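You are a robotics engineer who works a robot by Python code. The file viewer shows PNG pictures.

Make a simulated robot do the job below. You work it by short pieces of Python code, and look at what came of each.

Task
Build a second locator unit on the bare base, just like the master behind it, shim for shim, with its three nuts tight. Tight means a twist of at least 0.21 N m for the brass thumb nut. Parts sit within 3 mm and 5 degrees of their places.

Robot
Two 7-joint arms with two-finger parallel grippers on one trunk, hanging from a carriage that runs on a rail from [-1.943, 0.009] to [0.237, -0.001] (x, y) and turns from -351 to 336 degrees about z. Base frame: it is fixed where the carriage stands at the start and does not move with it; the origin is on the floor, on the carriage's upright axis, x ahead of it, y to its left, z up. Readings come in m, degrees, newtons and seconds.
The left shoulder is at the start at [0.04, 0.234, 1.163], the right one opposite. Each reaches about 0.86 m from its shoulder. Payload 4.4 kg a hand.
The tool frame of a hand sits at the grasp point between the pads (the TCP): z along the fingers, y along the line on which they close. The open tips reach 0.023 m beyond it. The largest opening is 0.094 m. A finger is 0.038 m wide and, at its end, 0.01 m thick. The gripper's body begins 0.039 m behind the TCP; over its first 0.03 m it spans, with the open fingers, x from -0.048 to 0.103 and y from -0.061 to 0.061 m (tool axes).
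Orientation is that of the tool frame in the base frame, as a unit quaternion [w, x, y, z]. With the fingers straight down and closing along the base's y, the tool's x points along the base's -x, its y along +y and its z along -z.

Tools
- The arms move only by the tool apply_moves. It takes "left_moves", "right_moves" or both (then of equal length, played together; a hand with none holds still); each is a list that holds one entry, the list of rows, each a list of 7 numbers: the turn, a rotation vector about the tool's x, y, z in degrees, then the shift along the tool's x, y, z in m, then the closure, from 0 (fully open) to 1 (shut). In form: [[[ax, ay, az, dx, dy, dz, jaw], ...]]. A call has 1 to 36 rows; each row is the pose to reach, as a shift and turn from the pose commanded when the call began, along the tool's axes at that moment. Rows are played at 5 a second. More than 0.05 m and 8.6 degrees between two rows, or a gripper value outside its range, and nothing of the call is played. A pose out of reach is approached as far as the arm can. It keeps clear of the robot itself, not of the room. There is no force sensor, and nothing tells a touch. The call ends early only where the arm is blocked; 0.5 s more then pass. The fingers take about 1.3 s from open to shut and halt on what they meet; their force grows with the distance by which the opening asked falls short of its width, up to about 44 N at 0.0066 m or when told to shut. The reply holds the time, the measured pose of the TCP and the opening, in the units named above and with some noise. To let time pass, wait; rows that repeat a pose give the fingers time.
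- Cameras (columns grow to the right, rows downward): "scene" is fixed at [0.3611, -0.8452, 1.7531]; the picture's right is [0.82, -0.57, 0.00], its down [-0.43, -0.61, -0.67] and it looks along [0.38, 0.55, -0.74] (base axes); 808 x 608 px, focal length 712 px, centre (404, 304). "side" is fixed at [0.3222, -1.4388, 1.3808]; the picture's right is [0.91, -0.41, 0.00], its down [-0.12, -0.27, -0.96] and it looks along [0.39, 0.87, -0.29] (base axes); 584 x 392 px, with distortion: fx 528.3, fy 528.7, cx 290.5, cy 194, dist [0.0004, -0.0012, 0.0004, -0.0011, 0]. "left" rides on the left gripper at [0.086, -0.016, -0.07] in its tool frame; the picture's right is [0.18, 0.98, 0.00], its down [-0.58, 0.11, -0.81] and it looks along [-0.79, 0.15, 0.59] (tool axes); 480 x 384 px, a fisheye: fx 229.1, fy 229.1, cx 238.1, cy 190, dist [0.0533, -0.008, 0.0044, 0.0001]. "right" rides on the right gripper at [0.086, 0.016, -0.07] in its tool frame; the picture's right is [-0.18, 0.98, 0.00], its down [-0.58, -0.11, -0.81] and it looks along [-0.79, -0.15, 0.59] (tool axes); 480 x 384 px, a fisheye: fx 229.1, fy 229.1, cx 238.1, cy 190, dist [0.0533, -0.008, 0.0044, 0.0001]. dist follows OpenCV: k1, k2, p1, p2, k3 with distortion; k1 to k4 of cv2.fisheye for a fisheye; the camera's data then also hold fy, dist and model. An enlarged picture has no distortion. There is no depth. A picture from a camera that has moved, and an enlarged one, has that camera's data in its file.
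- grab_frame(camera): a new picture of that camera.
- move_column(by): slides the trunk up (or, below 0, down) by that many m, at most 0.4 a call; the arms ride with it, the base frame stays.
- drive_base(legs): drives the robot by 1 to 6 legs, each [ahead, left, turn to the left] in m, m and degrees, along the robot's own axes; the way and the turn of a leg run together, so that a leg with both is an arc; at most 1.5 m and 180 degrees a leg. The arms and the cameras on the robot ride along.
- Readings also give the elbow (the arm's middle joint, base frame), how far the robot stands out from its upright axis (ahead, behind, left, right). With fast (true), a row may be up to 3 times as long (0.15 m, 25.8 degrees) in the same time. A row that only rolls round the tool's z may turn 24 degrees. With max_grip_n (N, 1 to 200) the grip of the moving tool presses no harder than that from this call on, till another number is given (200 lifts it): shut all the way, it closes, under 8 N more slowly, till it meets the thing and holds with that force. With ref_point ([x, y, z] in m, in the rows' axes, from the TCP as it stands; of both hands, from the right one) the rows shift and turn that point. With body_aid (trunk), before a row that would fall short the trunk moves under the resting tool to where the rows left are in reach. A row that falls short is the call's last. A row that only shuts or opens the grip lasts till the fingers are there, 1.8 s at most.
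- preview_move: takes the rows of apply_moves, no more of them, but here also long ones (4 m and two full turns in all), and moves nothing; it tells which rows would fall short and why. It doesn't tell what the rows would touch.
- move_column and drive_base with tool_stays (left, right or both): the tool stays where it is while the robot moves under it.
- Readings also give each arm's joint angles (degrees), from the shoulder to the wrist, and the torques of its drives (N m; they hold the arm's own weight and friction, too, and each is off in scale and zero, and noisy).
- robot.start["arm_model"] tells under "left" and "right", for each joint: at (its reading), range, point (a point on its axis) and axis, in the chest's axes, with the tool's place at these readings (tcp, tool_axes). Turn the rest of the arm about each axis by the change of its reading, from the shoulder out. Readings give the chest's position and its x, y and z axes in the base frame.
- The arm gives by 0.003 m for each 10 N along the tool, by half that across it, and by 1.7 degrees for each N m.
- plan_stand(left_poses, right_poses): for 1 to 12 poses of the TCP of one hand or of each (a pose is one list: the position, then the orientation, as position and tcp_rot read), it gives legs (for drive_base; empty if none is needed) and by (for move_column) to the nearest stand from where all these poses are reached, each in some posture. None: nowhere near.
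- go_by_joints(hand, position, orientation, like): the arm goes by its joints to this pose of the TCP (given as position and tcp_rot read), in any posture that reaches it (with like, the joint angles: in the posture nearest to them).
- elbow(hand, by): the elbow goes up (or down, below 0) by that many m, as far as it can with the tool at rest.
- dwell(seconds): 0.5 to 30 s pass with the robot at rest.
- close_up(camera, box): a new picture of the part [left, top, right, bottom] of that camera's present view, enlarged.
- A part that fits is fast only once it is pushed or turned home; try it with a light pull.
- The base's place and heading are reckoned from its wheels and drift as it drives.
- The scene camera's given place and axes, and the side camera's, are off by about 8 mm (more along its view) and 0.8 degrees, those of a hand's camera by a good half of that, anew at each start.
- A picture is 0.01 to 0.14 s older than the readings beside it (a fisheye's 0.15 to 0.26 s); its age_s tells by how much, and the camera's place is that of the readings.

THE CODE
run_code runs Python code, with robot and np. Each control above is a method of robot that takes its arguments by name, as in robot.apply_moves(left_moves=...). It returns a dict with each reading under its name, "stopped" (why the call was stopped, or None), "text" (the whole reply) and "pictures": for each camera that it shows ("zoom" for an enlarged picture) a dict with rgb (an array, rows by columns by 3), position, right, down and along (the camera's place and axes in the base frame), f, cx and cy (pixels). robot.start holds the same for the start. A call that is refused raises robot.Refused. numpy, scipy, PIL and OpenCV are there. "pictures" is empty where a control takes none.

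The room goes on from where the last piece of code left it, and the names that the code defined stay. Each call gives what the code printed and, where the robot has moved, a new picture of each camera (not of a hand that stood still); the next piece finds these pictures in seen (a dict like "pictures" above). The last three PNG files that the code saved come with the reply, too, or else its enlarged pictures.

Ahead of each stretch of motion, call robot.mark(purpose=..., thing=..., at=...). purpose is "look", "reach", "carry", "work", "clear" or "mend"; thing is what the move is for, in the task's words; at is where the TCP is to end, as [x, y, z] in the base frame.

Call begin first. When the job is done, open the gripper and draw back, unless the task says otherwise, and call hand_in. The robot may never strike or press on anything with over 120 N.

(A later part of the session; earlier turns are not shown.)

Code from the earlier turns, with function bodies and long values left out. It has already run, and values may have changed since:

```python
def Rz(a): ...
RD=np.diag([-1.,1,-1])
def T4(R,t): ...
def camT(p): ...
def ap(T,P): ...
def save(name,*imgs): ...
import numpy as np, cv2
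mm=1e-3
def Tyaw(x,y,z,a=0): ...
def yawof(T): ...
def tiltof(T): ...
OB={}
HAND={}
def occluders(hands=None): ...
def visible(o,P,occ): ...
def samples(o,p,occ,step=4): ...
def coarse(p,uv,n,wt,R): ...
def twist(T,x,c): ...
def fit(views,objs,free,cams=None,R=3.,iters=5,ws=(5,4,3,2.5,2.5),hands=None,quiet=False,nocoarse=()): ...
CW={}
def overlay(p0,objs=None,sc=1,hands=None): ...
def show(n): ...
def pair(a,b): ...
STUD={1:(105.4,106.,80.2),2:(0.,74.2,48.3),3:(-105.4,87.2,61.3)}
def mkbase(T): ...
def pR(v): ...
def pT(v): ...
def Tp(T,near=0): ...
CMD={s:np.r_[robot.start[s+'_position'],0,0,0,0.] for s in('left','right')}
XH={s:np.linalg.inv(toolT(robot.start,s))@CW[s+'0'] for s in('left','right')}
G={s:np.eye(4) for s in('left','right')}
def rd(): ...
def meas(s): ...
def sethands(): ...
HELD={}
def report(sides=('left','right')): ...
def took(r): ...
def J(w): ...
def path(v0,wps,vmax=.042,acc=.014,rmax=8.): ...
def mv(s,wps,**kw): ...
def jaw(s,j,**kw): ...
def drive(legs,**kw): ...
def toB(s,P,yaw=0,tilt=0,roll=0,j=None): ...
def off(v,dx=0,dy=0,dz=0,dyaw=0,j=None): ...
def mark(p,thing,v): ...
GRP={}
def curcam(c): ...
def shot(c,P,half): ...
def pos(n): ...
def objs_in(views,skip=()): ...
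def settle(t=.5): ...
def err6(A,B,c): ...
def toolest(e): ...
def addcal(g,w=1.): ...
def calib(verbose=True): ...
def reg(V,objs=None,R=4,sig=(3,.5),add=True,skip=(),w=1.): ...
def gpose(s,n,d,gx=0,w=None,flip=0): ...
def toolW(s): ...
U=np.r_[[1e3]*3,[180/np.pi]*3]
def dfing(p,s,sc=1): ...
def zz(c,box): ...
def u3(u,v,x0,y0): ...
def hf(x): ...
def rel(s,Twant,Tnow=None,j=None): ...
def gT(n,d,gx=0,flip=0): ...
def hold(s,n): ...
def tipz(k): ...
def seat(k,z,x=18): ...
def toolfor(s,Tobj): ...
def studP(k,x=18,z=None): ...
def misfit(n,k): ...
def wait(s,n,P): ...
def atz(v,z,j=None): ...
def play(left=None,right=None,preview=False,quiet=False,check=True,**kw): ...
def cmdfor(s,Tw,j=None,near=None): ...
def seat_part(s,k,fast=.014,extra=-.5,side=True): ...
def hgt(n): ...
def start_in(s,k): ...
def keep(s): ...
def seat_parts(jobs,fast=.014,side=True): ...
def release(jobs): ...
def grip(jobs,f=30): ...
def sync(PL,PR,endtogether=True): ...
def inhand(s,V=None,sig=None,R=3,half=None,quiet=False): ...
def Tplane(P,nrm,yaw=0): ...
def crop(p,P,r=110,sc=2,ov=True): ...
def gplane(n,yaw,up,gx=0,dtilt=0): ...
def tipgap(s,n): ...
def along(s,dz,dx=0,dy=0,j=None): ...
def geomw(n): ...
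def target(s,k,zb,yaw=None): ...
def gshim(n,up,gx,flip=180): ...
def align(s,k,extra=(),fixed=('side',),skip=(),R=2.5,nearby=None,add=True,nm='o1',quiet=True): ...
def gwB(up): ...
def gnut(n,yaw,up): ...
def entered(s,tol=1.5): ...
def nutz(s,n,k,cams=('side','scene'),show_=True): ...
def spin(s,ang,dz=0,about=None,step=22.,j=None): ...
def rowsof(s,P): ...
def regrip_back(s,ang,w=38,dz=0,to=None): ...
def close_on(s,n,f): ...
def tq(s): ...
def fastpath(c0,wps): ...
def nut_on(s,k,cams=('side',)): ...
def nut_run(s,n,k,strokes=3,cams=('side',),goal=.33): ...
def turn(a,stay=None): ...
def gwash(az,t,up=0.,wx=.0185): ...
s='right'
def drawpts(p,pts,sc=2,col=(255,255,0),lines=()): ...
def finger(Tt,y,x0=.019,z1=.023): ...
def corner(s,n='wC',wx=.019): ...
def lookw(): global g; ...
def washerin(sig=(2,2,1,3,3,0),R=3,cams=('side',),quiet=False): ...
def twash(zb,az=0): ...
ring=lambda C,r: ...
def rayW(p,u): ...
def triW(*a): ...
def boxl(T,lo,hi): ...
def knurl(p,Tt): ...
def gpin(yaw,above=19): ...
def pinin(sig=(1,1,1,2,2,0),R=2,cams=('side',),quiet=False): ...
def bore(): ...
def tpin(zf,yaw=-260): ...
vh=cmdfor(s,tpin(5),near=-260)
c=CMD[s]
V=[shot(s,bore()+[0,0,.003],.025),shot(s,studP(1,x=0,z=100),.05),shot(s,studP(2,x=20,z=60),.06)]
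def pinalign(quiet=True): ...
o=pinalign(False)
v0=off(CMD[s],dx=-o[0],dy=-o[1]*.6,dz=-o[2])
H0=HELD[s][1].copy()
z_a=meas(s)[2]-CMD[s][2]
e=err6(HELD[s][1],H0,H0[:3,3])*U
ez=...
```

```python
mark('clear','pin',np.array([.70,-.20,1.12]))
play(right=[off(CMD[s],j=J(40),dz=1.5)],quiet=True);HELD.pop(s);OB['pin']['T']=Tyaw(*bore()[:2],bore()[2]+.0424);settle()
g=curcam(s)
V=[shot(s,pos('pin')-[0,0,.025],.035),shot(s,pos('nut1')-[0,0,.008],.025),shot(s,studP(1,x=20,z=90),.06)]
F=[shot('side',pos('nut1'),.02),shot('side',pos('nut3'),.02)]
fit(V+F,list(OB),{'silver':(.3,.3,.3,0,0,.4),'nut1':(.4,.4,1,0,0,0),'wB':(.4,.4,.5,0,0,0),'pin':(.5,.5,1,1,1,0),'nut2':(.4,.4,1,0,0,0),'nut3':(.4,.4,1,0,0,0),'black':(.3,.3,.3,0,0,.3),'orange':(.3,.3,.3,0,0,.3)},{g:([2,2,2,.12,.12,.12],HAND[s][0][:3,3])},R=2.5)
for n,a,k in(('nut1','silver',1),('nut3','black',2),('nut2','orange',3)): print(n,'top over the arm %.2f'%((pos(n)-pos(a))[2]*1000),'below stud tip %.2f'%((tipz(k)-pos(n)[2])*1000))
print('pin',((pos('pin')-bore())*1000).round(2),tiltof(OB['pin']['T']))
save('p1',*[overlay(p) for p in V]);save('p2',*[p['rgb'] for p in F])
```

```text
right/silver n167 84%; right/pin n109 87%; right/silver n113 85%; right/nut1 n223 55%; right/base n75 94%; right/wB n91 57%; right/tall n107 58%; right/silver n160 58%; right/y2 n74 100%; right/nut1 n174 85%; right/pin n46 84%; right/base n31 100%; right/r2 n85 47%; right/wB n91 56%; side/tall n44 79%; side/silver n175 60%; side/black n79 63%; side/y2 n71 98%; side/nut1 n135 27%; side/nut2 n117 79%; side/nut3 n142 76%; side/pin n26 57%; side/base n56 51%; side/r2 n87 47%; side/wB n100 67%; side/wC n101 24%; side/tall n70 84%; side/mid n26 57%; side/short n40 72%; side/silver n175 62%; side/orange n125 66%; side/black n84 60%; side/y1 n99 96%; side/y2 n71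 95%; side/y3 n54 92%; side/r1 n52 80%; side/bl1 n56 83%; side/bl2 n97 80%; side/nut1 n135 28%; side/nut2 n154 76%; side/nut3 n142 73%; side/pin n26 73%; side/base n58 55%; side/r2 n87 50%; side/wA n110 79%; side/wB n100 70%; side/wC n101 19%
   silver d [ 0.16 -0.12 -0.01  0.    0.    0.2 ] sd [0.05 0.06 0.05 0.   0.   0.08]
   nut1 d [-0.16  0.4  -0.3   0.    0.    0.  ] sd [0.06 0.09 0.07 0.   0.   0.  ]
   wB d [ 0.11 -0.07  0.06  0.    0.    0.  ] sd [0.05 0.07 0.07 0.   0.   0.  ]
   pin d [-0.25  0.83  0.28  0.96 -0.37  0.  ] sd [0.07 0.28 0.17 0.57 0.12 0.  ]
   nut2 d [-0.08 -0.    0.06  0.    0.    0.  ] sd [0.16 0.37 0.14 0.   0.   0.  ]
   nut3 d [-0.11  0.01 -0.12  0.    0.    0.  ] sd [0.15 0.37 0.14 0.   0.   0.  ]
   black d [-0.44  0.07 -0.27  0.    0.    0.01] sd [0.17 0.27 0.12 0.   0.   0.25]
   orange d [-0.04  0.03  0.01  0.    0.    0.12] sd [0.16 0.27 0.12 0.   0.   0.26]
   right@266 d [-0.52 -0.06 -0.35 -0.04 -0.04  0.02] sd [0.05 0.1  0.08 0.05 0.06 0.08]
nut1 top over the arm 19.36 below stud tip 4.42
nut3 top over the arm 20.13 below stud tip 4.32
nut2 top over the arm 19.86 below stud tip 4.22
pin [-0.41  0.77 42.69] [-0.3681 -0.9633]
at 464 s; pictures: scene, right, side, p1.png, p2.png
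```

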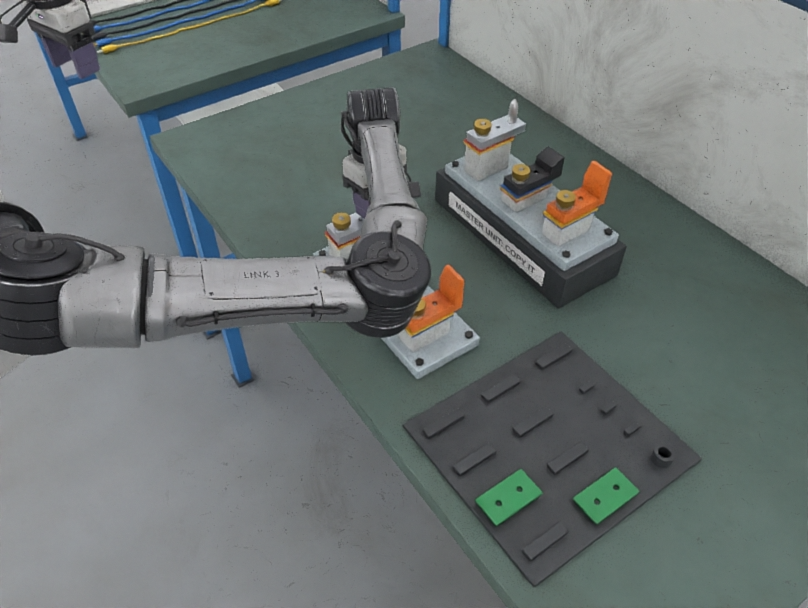

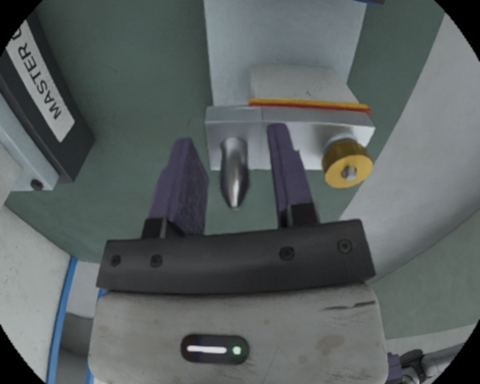

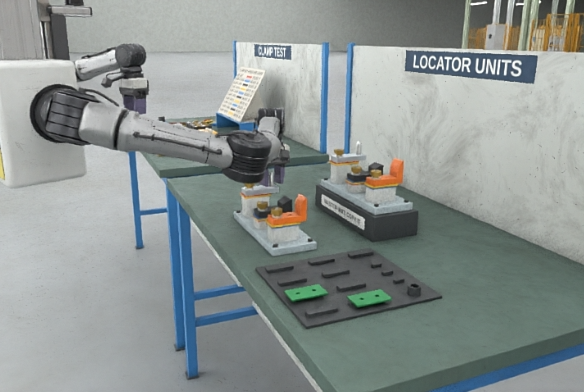

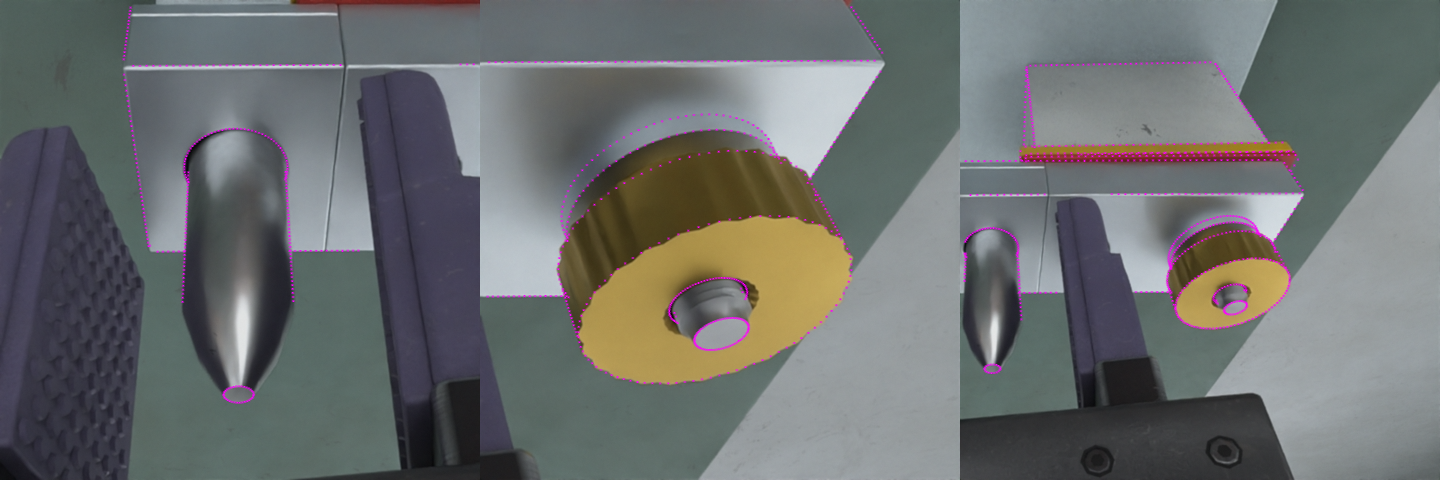

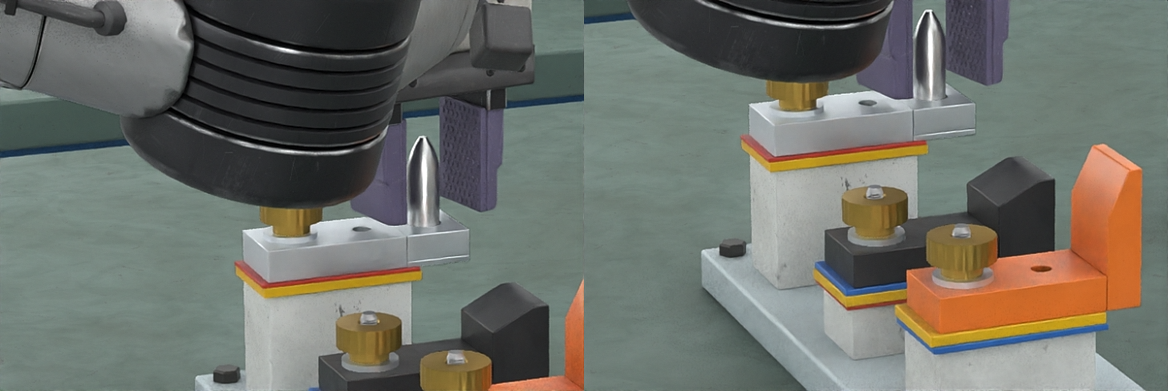

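```python
c=CMD[s];e=np.array([.56,-.44,1.13,-260,0,0,J(70)]);mark('clear','pin',e)
mv(s,[(atz(c,1.09),.04,.03),(e,0,.042)])
a1=shot('scene',studP(2,x=30,z=50),.14);a2=shot('scene',np.array([1.125,-.152,.995]),.14)
b1=shot('side',studP(2,x=30,z=55),.11);b2=shot('side',np.array([1.125,-.152,1.0]),.11)
save('p1',a1['rgb'],a2['rgb']);save('p2',*[cv2.resize(p['rgb'],None,fx=1.6,fy=1.6,interpolation=cv2.INTER_CUBIC) for p in(b1,b2)])
```

```text
right t=467.9 at [ 0.56   -0.4401  1.1315] ang [-260.    -0.2    0.3] err [ 0.   -0.1   1.5  -0.02 -0.22  0.26] w=69.8 q=[ 84 128 -70 136 -77  97 110] el=[ 0.26 -0.57  1.25]
at 468 s; pictures: scene, right, side, p1.png, p2.png
```

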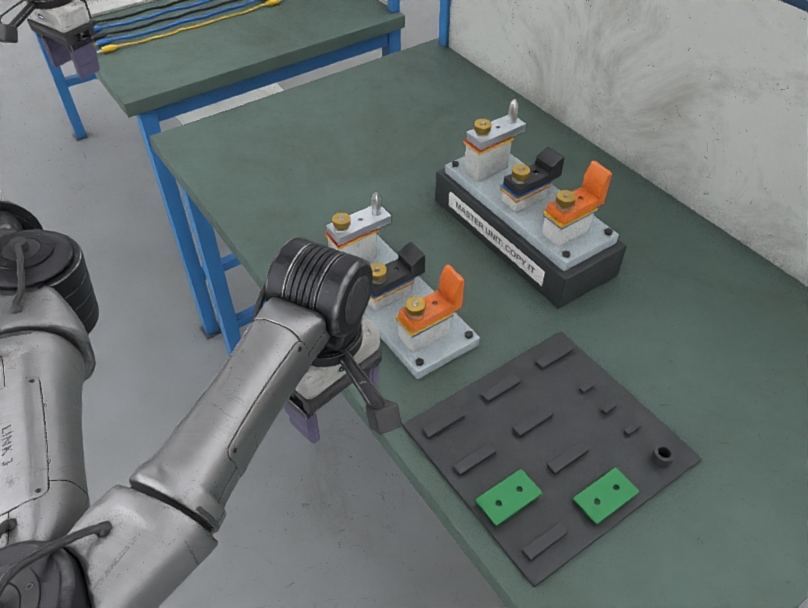

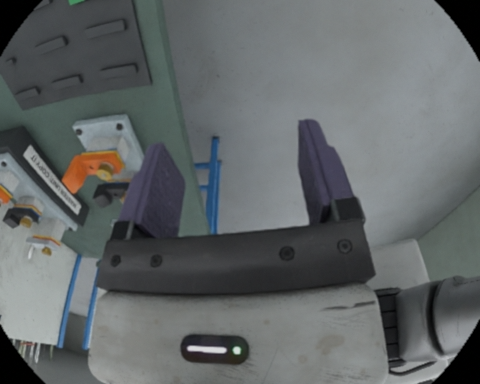

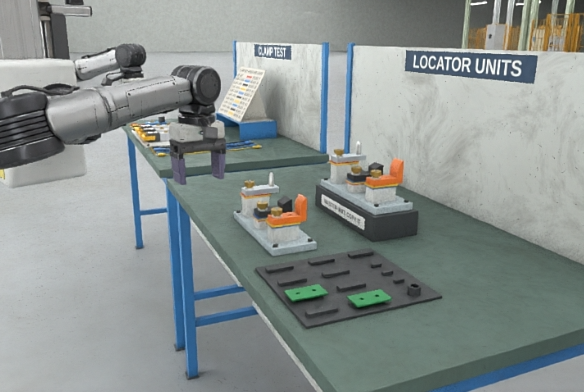

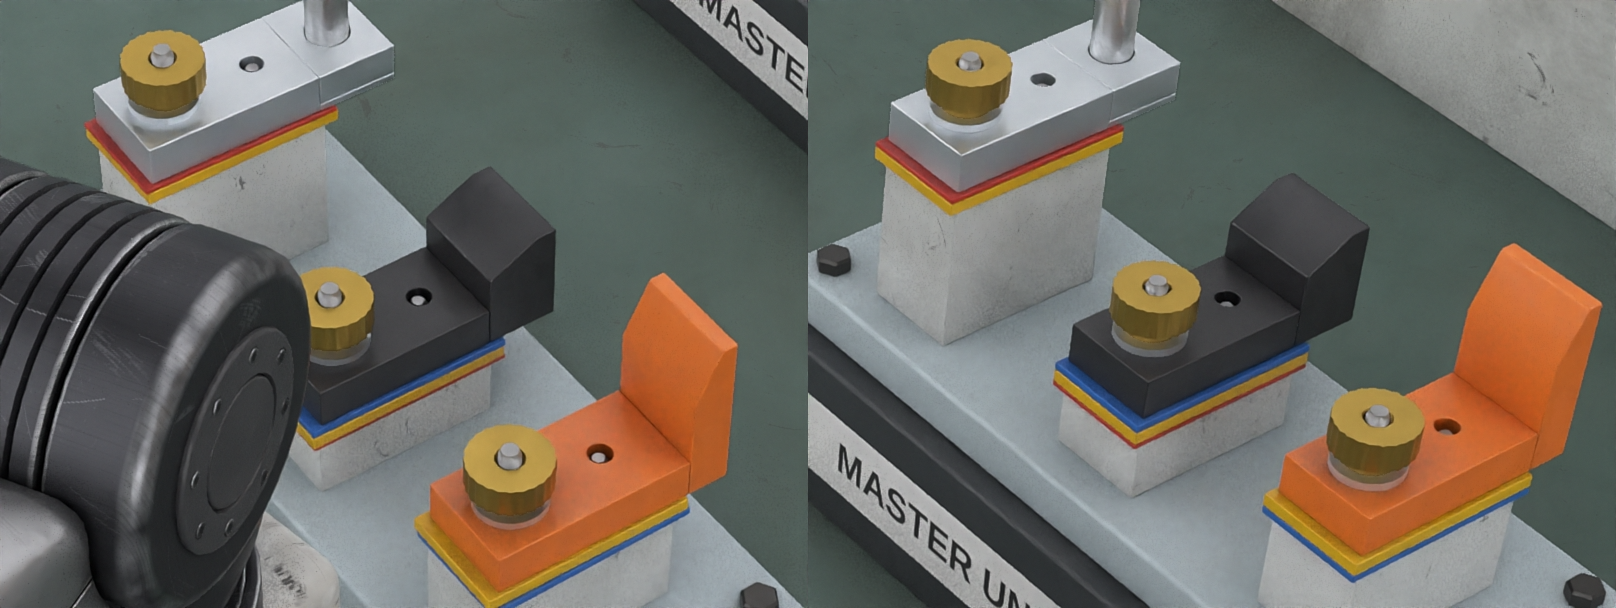

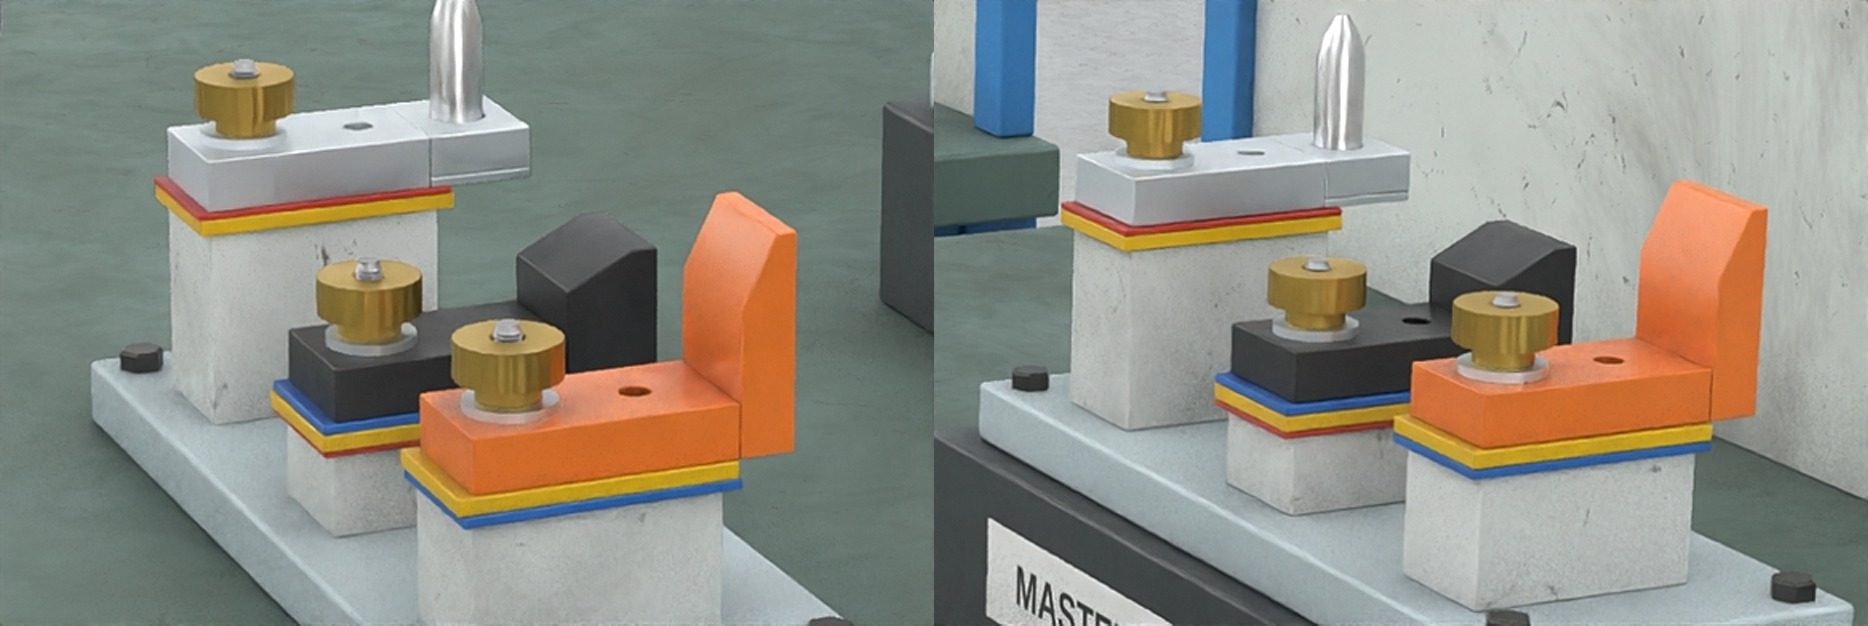

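```python
stn={1:['tall','y2','r2','silver','wB','nut1','pin'],2:['short','r1','y3','bl1','black','wC','nut3'],3:['mid','bl2','y1','orange','wA','nut2']}
allp=sum(stn.values(),[])
Vn=[shot(c,studP(k,x=25,z=z),.05) for c in('scene','side') for k,z in((1,85),(2,45),(3,60))]
fr=lambda n:(.8,.8,.4,0,0,0) if OB[n]['kind'] in('washer','nut') else (.8,.8,.5,1,1,0) if n=='pin' else (.8,.8,.4,0,0,1)
fit(Vn,allp+['base'],{n:fr(n) for n in allp},R=1.5,quiet=True)
Bi=np.linalg.inv(OB['base']['T']);new={n:Bi@OB[n]['T'] for n in allp};keep={n:OB[n]['T'].copy() for n in OB}
Sh=T4(np.eye(3),[.2945,.0055,.0675])
# master: start from the triangulated corner of its tall block
corner_new=ap(OB['tall']['T'],[-.036,-.02,-OB['tall']['h']*mm]);d=np.array([1.0772,-.0681,.9462])-corner_new;print('shift',d)
for n in allp+['base']: OB[n]['T']=T4(np.eye(3),d)@keep[n]
Vm=[shot(c,studP(k,x=25,z=z),.05) for c in('scene','side') for k,z in((1,85),(2,45),(3,60))]
fit(Vm,allp+['base'],{**{n:tuple(np.array(fr(n))*2) for n in allp},'base':(2,2,1,0,0,1)},R=3,quiet=True)
fit(Vm,allp+['base'],{**{n:fr(n) for n in allp},'base':(1,1,.5,0,0,.5)},R=1.2,quiet=True)
Bm=np.linalg.inv(OB['base']['T']);mas={n:Bm@OB[n]['T'] for n in allp}
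save('p1',*[overlay(p) for p in Vm[3:]])
for n in OB: OB[n]['T']=keep[n]
save('p2',*[overlay(p) for p in Vn[3:]])
for k in stn:
    for n in stn[k]:
        x0={'washer':0,'nut':0,'pin':68}.get(OB[n]['kind'],18)
        print(k,'%-7s'%n,'off its place',(new[n][:2,3]*1000-[x0,STUD[k][0]]).round(1),'yaw %.1f'%(yawof(new[n]) if x0==18 else 0),'| minus master',((new[n]-mas[n])[:3,3]*1000).round(1))
print('pin lean',tiltof(keep['pin']))
Vg=shot('scene',(pos('g1')+pos('g2'))/2,.12);save('p3',overlay(Vg))
```

```text
shift [ 0.2934 -0.0006  0.0691]
1 tall    off its place [-0.2  0.6] yaw -0.6 | minus master [-0.8  0.1  0.7]
1 y2      off its place [0.3 0.4] yaw -0.1 | minus master [ 0.   0.1 -0.1]
1 r2      off its place [-0.5 -0.1] yaw -0.9 | minus master [-1.  -0.6  1.4]
1 silver  off its place [-0.3  0.1] yaw -1.3 | minus master [-0.6  0.  -0.5]
1 wB      off its place [-1.   0.2] yaw 0.0 | minus master [-1.6 -0.4 -0.6]
1 nut1    off its place [-0.1 -0.1] yaw 0.0 | minus master [-0.2 -0.2 -1.2]
1 pin     off its place [-0.6 -1. ] yaw 0.0 | minus master [-1.4 -1.6 -0.6]
2 short   off its place [-0.1  0.9] yaw -0.1 | minus master [-1.7 -0.7  1.3]
2 r1      off its place [0.2 0.5] yaw -0.0 | minus master [-0.3  0.  -0.2]
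2 y3      off its place [-0.   0.3] yaw -0.2 | minus master [-0.3  0.  -0.5]
2 bl1     off its place [-0.2  0.3] yaw -0.1 | minus master [-0.5  0.  -0.4]
2 black   off its place [ 0.4 -0.3] yaw 0.5 | minus master [ 0.2 -0.5 -0.9]
2 wC      off its place [-0.2 -1.2] yaw 0.0 | minus master [-0.  -1.2 -1. ]
2 nut3    off its place [-0.  -0.2] yaw 0.0 | minus master [-0.2 -0.4 -1.5]
3 mid     off its place [-0.3  0.6] yaw 0.5 | minus master [-0.5  0.3  0. ]
3 bl2     off its place [0.2 0.8] yaw -0.7 | minus master [-0.4  0.3 -0.2]
3 y1      off its place [-0.   0.9] yaw -0.3 | minus master [-0.2  0.5 -0.6]
3 orange  off its place [0.4 0.1] yaw -0.6 | minus master [ 0.2 -0.1 -0.7]
3 wA      off its place [ 0.4 -0.1] yaw 0.0 | minus master [ 0.4 -0.3 -1.1]
3 nut2    off its place [0.1 0.3] yaw 0.0 | minus master [-0.1 -0.  -1.2]
pin lean [-0.442  -0.6618]
at 468 s; pictures: p1.png, p2.png, p3.png
```

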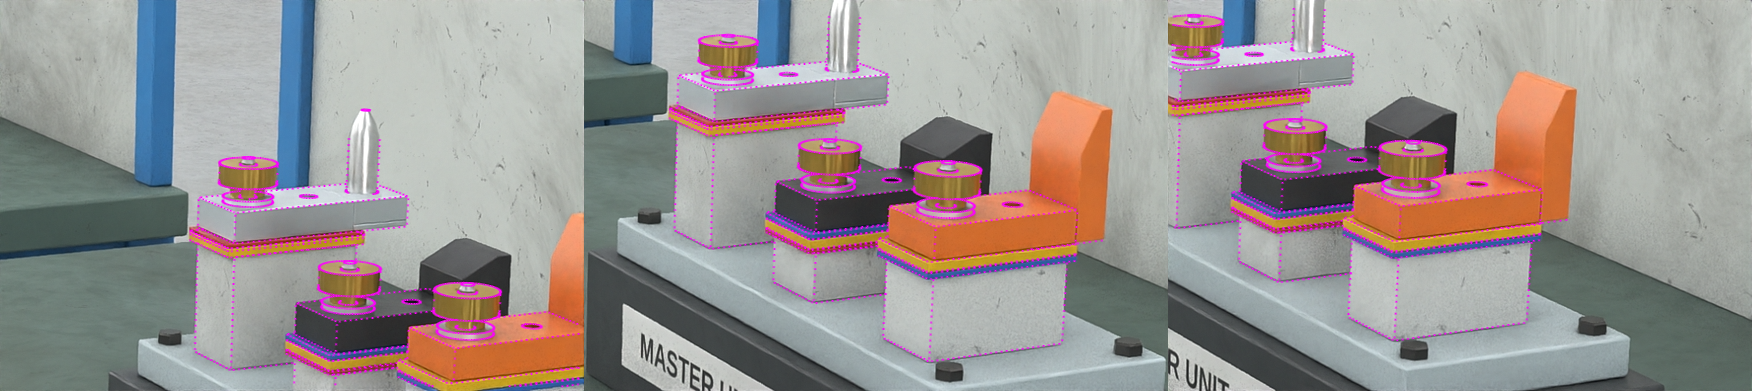

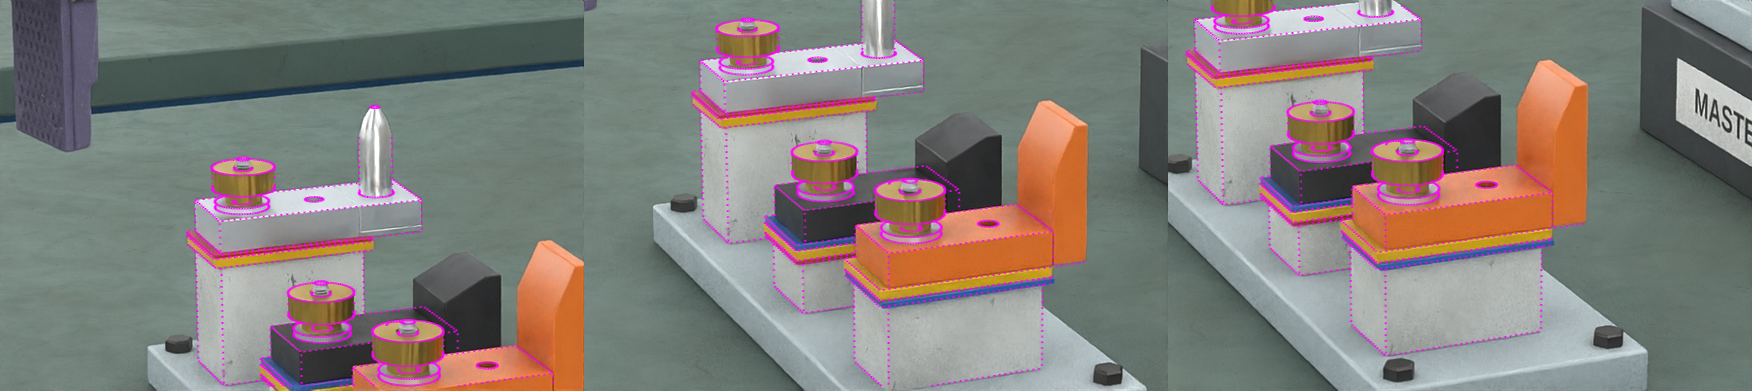

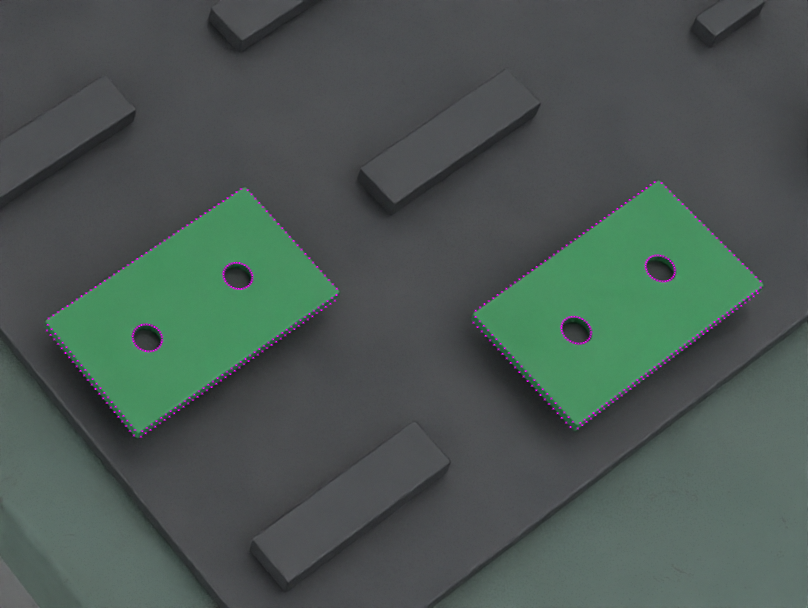

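Request:
hand_in()

```text
Handed in.
```

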